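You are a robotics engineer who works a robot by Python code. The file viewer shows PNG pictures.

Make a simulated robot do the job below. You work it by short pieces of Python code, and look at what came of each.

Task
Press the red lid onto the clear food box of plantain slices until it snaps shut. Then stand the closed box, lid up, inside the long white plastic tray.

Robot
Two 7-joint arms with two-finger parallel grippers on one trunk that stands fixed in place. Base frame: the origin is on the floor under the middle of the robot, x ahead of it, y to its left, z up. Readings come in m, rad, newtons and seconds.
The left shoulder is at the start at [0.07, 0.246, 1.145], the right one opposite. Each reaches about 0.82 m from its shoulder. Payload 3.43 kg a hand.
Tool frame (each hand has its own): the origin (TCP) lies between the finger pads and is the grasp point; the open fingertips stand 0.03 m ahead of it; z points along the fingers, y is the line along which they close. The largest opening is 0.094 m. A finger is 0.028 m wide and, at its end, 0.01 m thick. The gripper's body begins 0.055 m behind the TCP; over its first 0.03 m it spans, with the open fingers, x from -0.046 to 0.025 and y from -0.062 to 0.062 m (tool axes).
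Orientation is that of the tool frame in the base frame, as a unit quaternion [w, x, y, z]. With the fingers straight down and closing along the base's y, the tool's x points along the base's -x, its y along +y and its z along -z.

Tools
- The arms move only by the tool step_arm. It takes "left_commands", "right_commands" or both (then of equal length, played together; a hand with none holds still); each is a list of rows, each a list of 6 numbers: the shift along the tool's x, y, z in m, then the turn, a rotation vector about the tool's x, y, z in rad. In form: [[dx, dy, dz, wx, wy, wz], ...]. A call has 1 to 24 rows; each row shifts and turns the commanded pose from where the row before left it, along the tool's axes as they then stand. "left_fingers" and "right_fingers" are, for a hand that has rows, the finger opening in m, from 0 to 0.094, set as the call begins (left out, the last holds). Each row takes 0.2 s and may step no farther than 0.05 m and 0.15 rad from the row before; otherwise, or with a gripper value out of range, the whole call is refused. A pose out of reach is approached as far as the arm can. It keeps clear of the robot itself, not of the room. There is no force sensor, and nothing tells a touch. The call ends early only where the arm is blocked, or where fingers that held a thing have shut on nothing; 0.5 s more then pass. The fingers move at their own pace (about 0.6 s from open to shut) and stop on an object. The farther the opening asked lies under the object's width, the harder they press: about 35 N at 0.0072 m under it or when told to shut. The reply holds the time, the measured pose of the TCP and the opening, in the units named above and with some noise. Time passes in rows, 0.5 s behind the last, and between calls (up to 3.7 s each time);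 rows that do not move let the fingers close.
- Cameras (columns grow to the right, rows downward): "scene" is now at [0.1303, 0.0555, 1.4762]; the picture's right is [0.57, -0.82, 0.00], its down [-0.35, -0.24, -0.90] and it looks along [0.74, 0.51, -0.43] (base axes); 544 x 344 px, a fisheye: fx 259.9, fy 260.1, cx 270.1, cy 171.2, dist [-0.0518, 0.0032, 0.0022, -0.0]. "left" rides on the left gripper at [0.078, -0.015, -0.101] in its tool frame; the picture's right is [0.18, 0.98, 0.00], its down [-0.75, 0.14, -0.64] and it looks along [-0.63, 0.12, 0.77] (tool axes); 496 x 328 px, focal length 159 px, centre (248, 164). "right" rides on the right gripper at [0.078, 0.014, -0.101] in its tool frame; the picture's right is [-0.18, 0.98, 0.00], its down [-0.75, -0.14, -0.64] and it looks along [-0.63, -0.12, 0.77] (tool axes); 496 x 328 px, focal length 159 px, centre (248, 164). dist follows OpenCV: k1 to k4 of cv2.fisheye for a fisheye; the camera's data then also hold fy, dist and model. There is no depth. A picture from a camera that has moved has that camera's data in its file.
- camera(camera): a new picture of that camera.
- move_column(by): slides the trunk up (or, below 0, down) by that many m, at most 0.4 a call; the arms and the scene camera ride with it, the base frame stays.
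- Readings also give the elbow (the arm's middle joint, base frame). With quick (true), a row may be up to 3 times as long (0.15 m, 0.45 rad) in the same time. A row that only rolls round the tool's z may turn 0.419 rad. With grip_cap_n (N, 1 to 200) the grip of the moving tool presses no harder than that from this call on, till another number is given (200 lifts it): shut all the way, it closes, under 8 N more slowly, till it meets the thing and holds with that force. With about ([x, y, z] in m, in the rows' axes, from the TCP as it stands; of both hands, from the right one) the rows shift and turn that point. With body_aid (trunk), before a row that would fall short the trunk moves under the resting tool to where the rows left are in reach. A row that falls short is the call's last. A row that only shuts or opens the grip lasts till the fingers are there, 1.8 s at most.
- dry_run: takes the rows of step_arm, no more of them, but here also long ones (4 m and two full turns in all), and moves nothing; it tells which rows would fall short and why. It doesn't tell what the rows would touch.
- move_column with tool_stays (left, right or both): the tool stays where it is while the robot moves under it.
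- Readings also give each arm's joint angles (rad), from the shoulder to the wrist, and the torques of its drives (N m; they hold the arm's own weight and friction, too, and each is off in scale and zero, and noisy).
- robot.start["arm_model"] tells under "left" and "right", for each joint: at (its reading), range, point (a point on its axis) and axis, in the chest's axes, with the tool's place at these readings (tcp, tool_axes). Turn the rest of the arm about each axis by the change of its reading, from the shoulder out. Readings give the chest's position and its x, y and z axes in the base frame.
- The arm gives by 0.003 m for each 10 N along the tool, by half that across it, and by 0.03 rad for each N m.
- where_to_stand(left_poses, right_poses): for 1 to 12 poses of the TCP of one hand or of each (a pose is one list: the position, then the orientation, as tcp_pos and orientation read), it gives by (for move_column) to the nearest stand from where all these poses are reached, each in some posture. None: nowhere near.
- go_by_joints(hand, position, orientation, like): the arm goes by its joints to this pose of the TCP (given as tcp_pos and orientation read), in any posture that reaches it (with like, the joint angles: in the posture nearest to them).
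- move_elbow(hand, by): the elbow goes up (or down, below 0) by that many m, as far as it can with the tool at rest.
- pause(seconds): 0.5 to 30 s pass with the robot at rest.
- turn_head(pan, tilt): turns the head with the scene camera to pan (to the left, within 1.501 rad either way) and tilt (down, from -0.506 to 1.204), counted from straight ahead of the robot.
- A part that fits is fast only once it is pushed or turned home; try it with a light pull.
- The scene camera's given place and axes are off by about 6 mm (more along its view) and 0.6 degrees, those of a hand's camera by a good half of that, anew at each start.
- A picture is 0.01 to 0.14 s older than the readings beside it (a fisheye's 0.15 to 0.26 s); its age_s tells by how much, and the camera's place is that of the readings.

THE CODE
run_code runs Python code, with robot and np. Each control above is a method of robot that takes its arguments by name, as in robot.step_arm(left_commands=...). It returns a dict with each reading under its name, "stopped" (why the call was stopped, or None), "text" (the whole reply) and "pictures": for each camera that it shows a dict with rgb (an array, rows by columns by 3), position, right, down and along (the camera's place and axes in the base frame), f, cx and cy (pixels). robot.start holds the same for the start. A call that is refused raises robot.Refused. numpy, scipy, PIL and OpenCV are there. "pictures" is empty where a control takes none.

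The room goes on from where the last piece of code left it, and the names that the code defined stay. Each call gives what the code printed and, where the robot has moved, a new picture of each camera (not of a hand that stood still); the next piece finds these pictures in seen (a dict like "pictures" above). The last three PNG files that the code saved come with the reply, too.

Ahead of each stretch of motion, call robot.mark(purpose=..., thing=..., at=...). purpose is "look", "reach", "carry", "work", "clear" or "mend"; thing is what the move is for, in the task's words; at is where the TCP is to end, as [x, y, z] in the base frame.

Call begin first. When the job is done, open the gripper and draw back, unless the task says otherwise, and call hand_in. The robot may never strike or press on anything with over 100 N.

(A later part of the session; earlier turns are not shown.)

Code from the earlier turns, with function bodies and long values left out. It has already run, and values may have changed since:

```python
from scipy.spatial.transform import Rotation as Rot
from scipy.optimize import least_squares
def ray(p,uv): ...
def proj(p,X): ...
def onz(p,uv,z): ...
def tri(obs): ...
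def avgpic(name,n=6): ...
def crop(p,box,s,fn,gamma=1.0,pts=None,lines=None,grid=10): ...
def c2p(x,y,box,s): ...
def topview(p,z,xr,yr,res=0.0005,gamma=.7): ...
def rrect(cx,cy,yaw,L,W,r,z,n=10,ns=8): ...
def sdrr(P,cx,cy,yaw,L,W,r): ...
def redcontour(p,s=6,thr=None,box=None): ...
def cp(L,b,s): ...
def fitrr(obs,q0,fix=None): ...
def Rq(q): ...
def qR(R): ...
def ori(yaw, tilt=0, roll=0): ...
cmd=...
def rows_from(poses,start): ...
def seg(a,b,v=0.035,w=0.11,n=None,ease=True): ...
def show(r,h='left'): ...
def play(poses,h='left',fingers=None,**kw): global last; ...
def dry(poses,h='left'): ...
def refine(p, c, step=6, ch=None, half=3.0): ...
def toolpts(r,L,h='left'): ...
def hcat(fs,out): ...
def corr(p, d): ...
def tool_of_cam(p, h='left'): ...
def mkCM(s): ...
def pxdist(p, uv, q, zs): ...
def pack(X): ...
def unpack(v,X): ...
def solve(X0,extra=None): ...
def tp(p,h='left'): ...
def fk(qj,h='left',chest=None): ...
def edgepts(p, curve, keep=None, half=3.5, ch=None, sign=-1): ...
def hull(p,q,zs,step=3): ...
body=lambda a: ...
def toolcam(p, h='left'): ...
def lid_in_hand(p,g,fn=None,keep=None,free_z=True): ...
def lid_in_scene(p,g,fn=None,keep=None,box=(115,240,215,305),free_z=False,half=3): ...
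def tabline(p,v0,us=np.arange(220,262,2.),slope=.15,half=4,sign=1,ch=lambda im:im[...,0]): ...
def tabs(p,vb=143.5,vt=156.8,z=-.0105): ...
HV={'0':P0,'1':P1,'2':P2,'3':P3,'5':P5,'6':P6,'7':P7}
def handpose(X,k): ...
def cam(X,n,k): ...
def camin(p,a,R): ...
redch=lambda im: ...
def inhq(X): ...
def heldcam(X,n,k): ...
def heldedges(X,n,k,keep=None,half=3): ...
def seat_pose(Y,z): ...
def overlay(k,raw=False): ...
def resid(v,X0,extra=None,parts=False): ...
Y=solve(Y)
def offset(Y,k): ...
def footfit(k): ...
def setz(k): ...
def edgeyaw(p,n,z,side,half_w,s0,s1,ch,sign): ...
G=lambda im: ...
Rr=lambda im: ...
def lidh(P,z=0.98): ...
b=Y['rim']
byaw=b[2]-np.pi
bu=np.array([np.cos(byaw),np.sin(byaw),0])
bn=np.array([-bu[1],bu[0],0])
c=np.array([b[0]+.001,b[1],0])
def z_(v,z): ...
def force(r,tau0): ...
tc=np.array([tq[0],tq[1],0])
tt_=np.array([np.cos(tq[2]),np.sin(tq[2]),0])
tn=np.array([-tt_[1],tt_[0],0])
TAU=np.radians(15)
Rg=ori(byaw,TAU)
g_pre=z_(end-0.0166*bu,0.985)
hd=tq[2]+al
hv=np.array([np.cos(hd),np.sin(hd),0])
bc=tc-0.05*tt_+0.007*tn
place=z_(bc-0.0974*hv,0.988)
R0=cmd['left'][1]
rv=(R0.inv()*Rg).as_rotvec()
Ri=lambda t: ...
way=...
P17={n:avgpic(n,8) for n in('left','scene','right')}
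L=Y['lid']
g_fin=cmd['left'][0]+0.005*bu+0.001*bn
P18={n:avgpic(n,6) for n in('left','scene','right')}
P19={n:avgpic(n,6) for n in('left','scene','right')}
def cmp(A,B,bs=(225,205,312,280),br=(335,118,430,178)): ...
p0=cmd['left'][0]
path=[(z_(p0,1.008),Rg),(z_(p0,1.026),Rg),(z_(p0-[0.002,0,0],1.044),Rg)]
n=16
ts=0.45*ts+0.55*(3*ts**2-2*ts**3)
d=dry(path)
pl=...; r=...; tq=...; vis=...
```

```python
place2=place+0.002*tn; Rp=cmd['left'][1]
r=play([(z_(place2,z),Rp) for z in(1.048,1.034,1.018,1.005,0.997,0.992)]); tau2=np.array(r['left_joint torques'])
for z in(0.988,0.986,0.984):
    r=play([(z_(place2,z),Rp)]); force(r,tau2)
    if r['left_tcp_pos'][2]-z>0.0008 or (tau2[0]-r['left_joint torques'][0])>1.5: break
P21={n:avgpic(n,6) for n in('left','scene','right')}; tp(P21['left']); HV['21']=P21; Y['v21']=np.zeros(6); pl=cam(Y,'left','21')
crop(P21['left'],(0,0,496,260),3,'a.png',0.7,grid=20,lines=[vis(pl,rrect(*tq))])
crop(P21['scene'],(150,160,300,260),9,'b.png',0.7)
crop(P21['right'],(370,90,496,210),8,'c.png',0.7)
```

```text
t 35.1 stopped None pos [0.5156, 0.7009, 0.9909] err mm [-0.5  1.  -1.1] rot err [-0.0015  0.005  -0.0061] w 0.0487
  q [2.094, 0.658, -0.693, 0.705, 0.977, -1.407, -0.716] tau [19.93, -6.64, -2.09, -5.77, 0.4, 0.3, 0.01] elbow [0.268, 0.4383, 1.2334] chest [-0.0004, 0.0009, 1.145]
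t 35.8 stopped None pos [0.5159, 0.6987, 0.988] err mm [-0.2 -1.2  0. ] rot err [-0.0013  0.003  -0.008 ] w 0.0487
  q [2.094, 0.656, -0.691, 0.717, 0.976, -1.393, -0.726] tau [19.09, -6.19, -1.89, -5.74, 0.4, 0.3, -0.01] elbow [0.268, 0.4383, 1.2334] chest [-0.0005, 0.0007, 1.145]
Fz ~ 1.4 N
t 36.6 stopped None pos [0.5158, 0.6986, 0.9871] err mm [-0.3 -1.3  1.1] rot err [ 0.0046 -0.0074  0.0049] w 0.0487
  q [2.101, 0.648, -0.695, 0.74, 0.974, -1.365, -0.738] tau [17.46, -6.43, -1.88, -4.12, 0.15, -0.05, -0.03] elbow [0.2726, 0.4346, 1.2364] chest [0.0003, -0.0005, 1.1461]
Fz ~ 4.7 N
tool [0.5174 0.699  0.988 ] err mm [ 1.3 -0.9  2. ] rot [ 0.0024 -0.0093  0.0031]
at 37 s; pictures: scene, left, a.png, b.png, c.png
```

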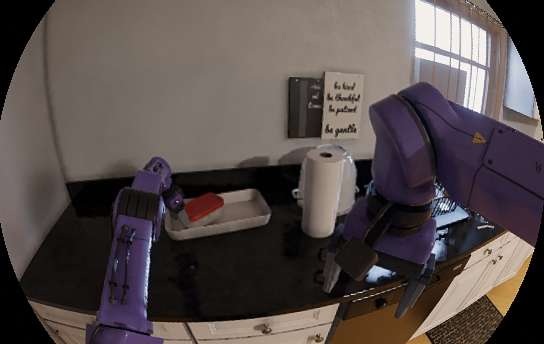

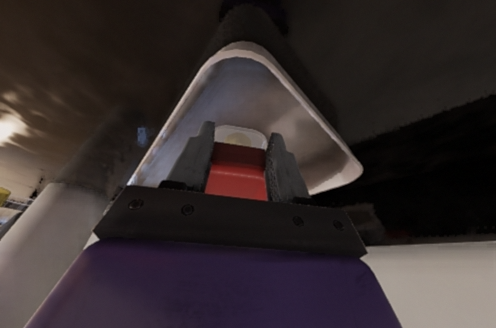

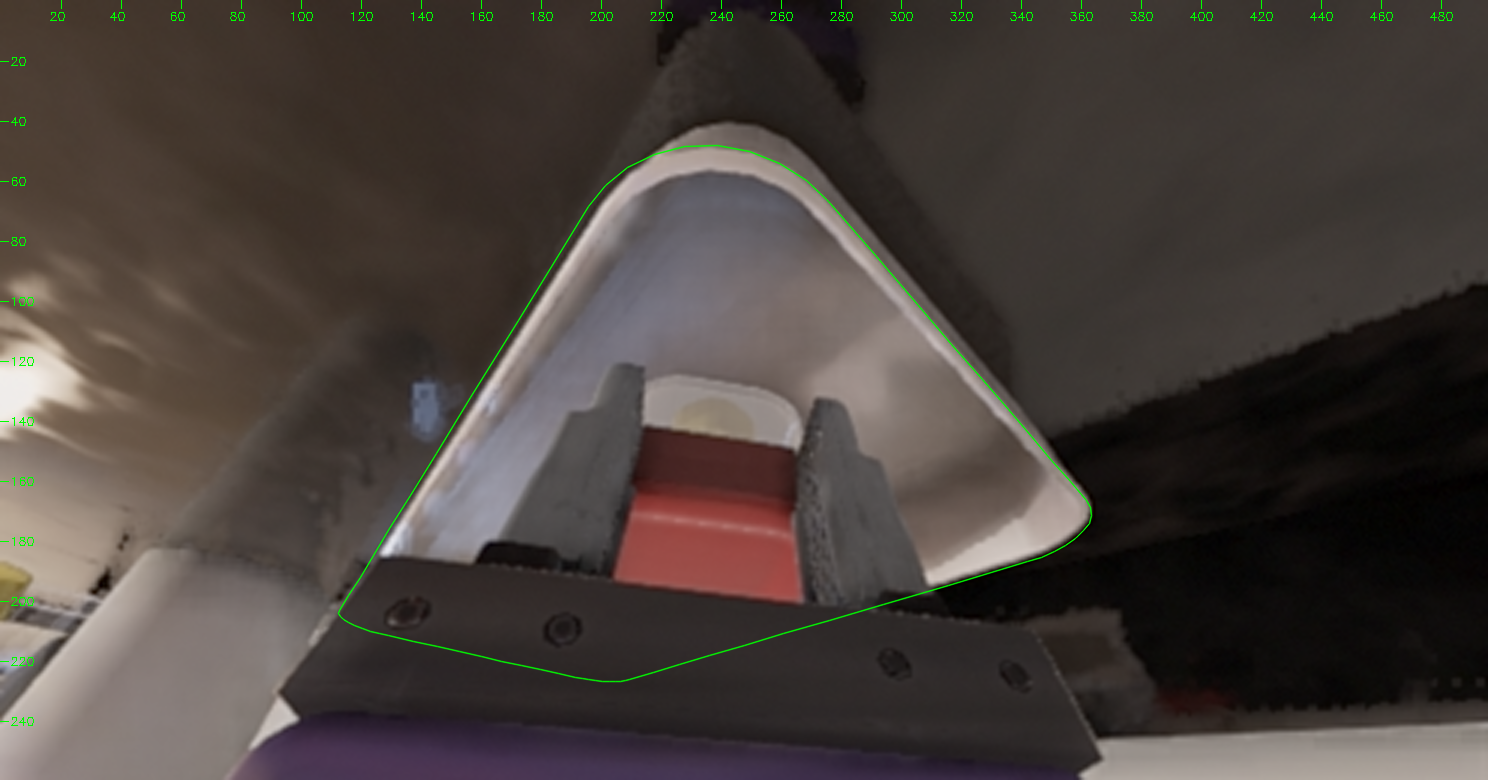

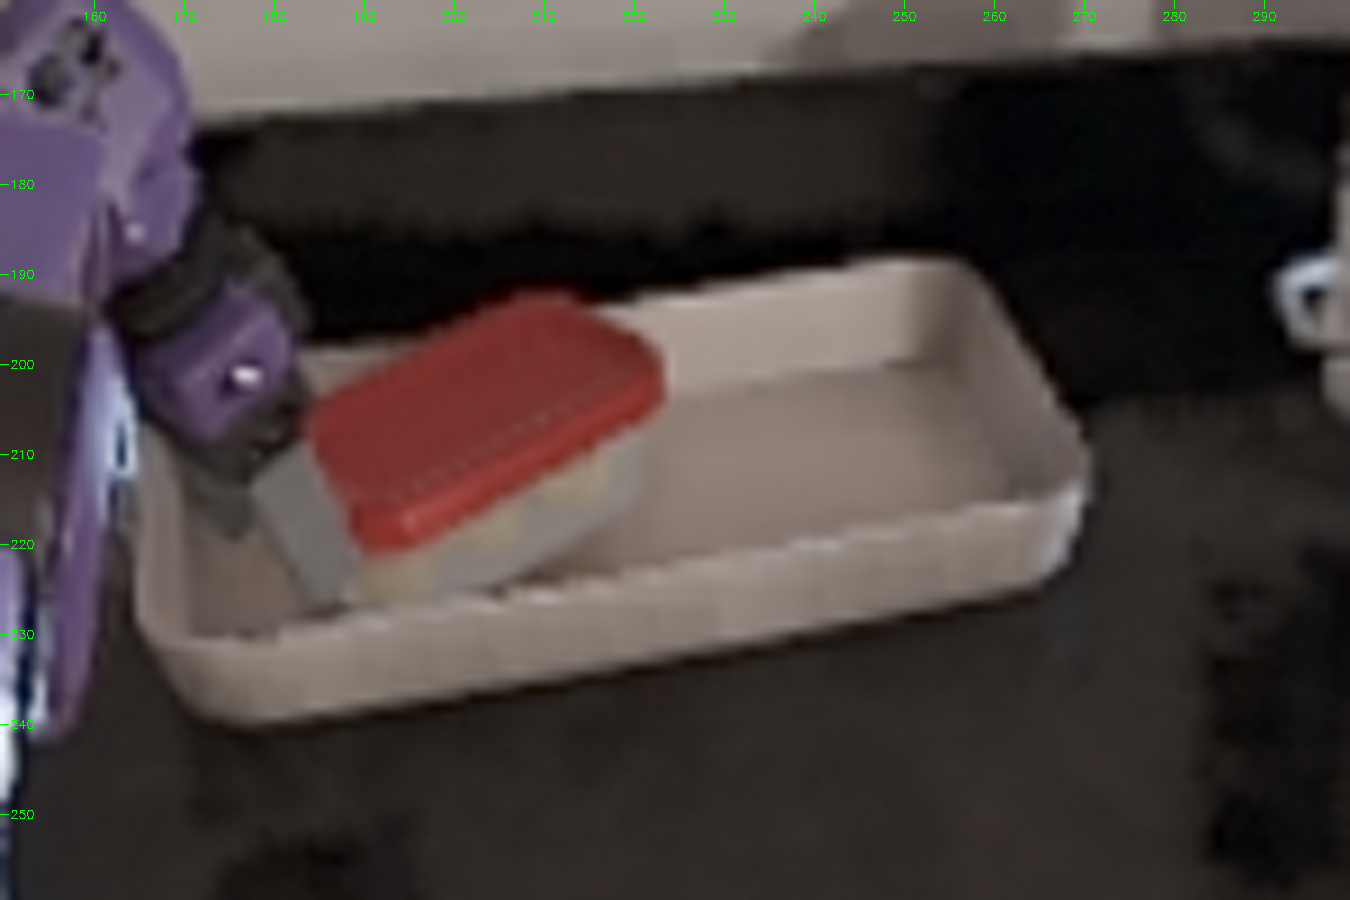

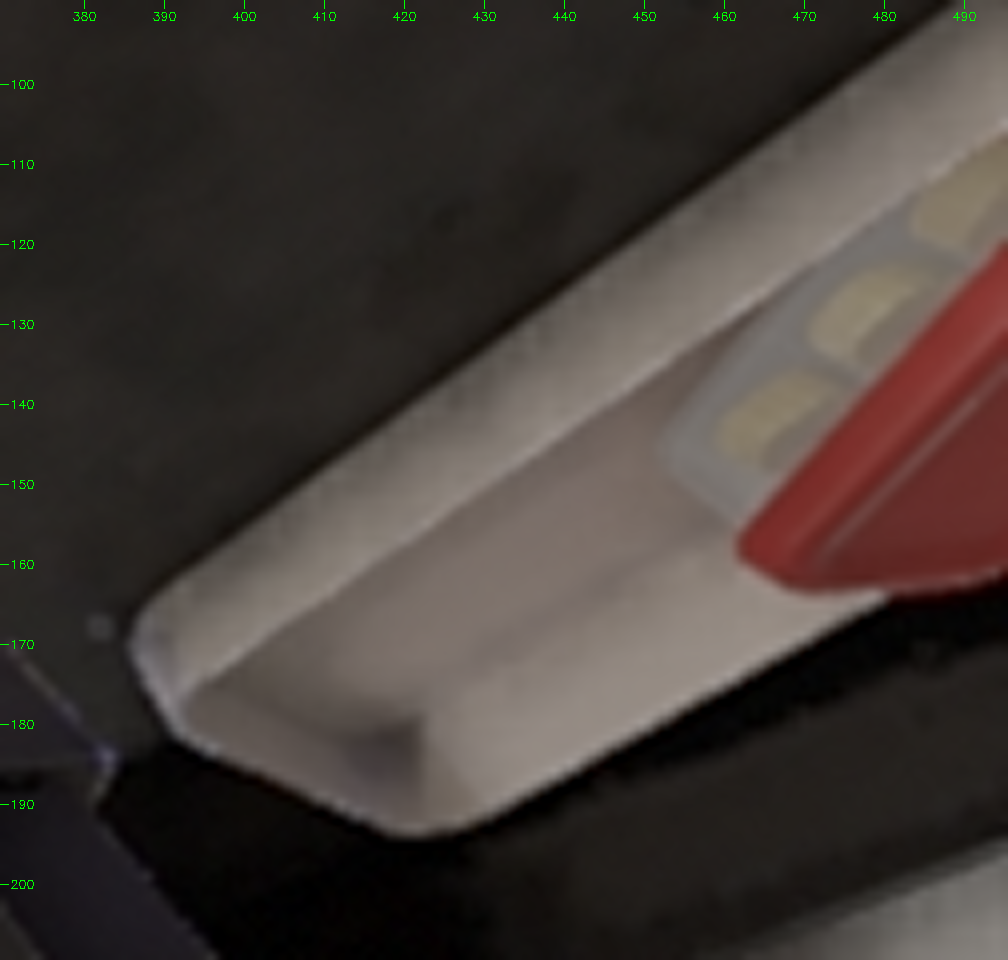

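```python
away=np.array([0.44,0.64,1.13])
robot.mark(purpose='clear',thing='closed food box',at=[float(v) for v in away])
p,R=cmd['left']; ax=R.apply([0,0,1])
r=play([(p,R)],fingers=0.062)
r=play([(p-ax*d-0.001*hv,R) for d in(0.004,0.014,0.03,0.052)]+[(p-ax*0.078+[-0.004,-0.008,0],R),(np.array([0.472,0.672,1.09]),R),(np.array([0.452,0.652,1.115]),R),(away,R)])
P22={n:avgpic(n,8) for n in('left','scene','right')}; HV['22']=P22; Y['v22']=np.zeros(6); pl=cam(Y,'left','22')
ps=corr(P22['scene'],Y['scene']); L=Y['lid']
cs=redcontour(P22['scene'],box=(165,180,240,235))[::8]
rr=least_squares(lambda g:pxdist(ps,cs,[*g[:3],*L[3:6]],[.985,.985-L[7]]),[*bc[:2],hd],loss='soft_l1',f_scale=.4); g=rr.x
W=rrect(*g,*L[3:6],0)-tc; print('lid',np.round(g,4),'rms',np.std(rr.fun).round(2),'in tray: along',(W@tt_).min().round(3),(W@tt_).max().round(3),'across',(W@tn).min().round(3),(W@tn).max().round(3))
crop(P22['left'],(120,40,400,240),5,'a.png',0.7,grid=20,lines=[proj(pl,rrect(*g,*L[3:6],.985))])
crop(P22['scene'],(150,160,300,260),9,'b.png',0.7)
crop(P22['right'],(370,90,496,210),8,'c.png',0.7)
```

```text
t 37.2 stopped None pos [0.5158, 0.6987, 0.9849] err mm [-0.3 -1.2 -1.1] rot err [-0.0011 -0.001   0.0041] w 0.0618
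  q [2.089, 0.654, -0.689, 0.724, 0.976, -1.377, -0.726] tau [18.43, -5.96, -1.79, -5.59, 0.25, 0.09, 0.07] elbow [0.2731, 0.4389, 1.2338] chest [0.0001, 0.0001, 1.1463]
t 39.4 stopped None pos [0.4392, 0.6412, 1.1318] err mm [-0.8  1.2  1.8] rot err [ 0.0009 -0.0011  0.0044] w 0.0618
  q [2.621, 0.318, -0.974, 1.276, 0.939, -1.445, -0.78] tau [14.26, -8.17, -2.72, -5.56, 0.26, 0.09, 0.09] elbow [0.2169, 0.3579, 1.3699] chest [0.0001, -0.0001, 1.146]
lid [ 0.6147  0.693  -0.0523] rms 0.29 in tray: along -0.136 0.038 across -0.066 0.086
at 39 s; pictures: scene, left, a.png, b.png, c.png
```

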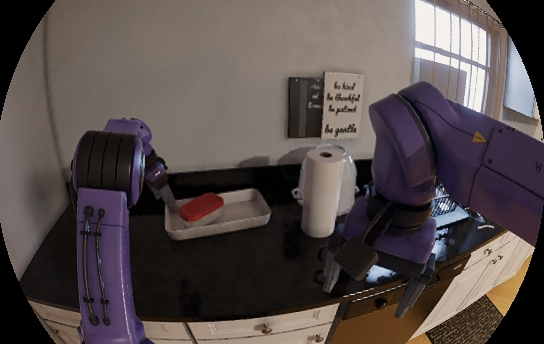

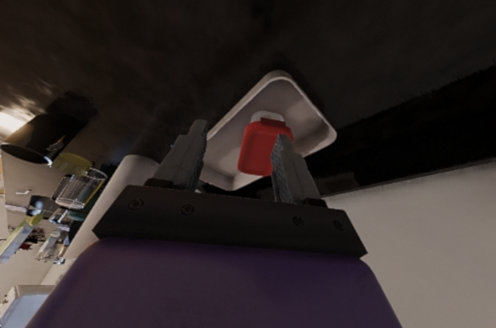

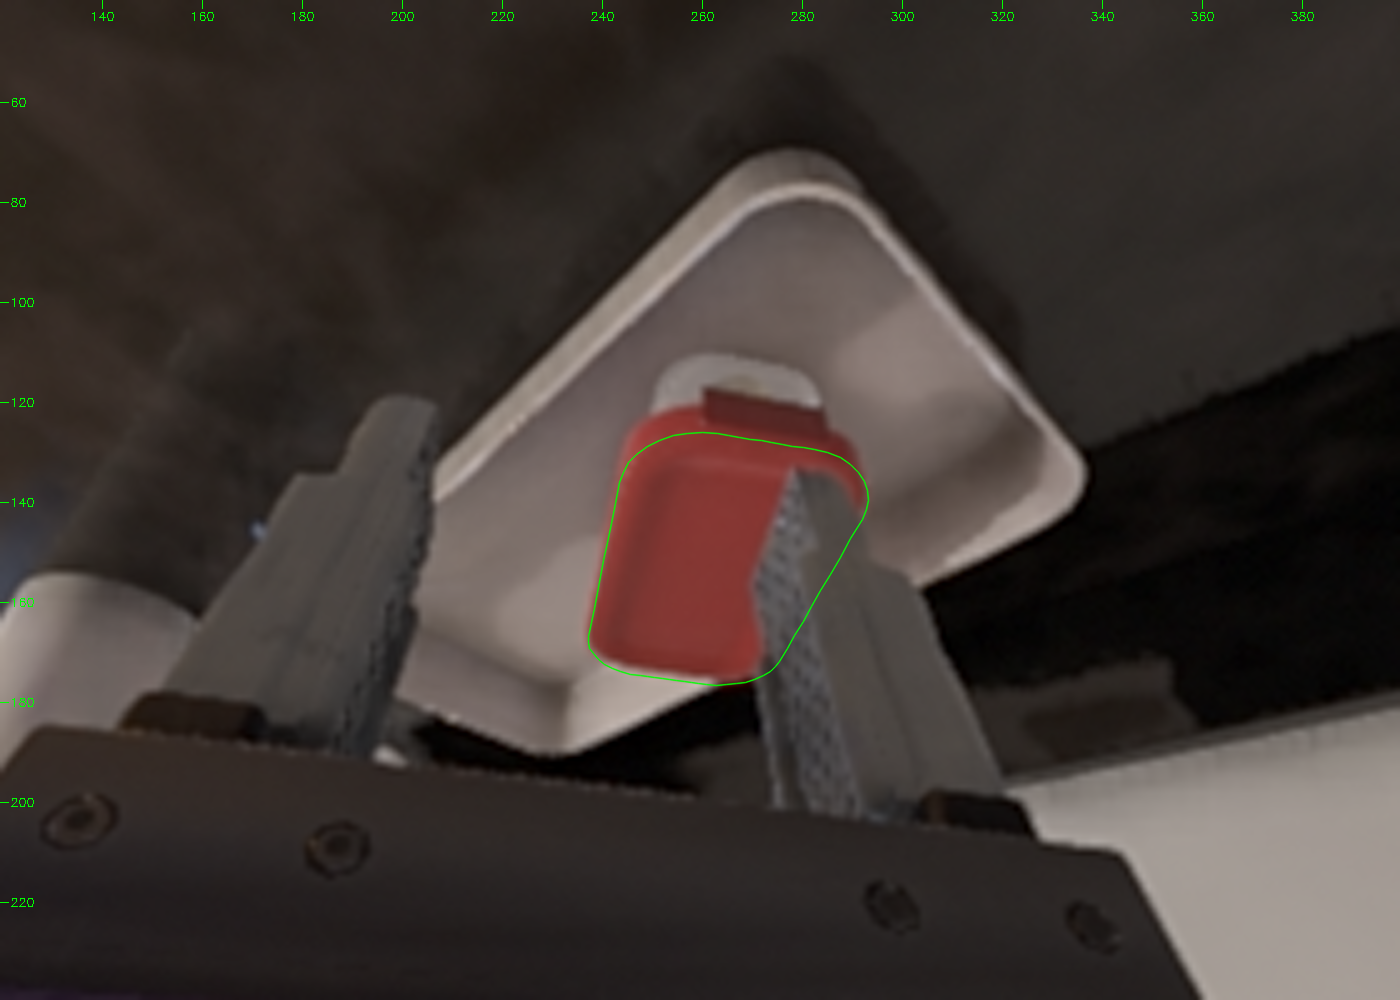

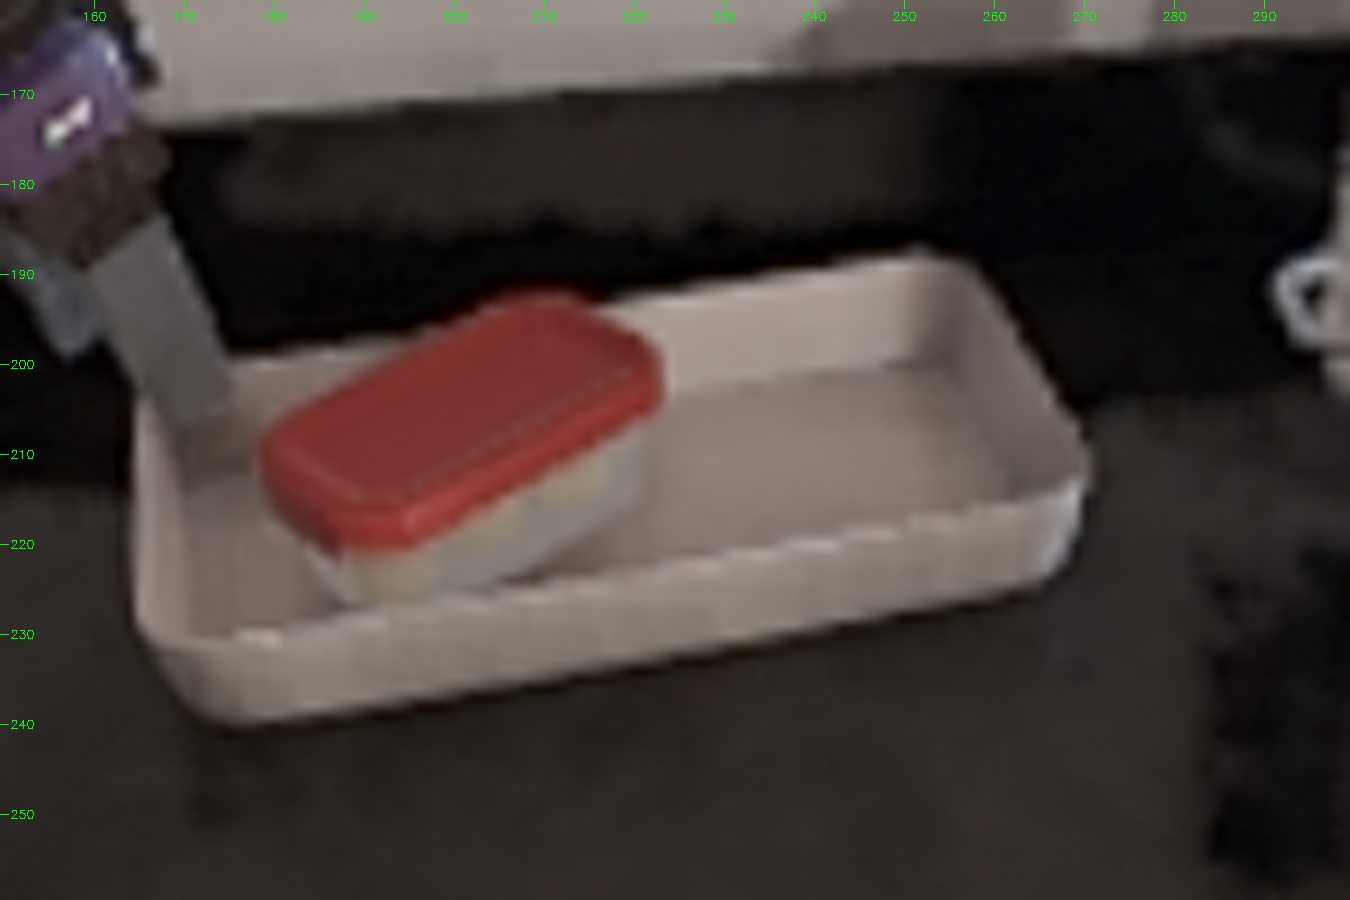

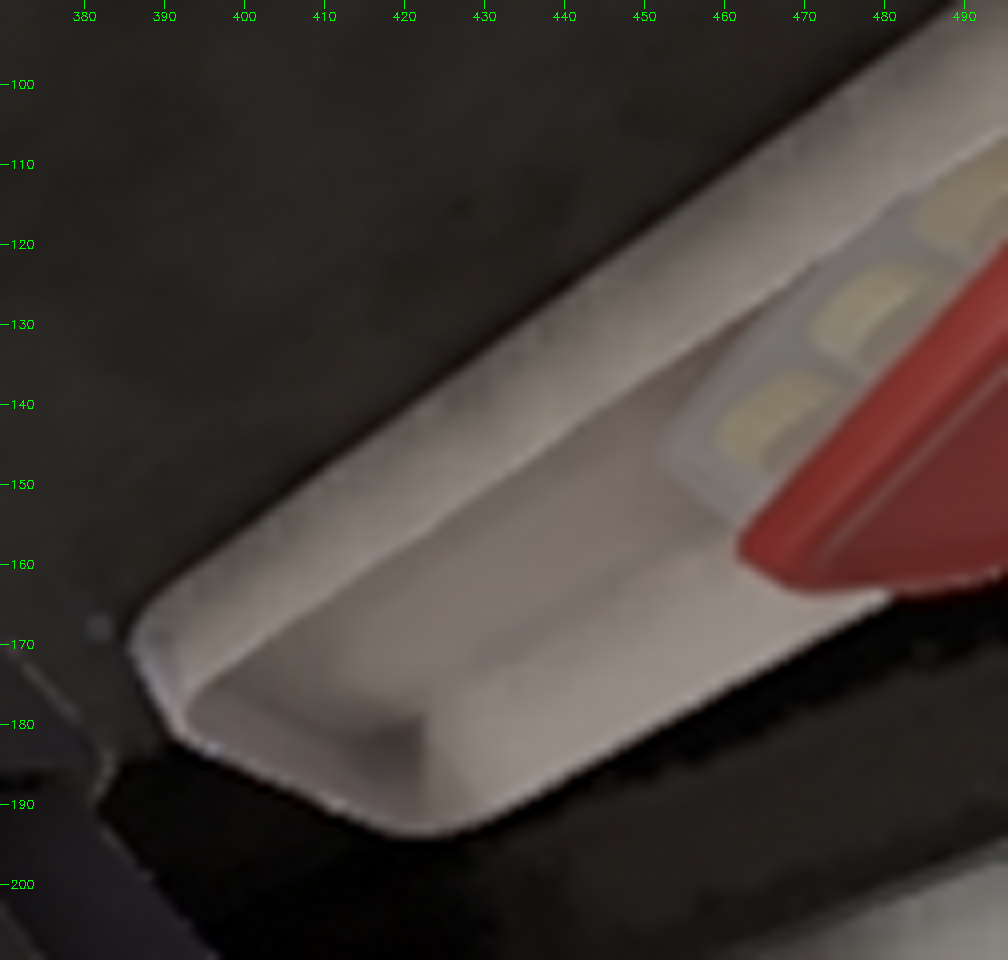

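Request:
hand_in()

```text
Handed in.
```

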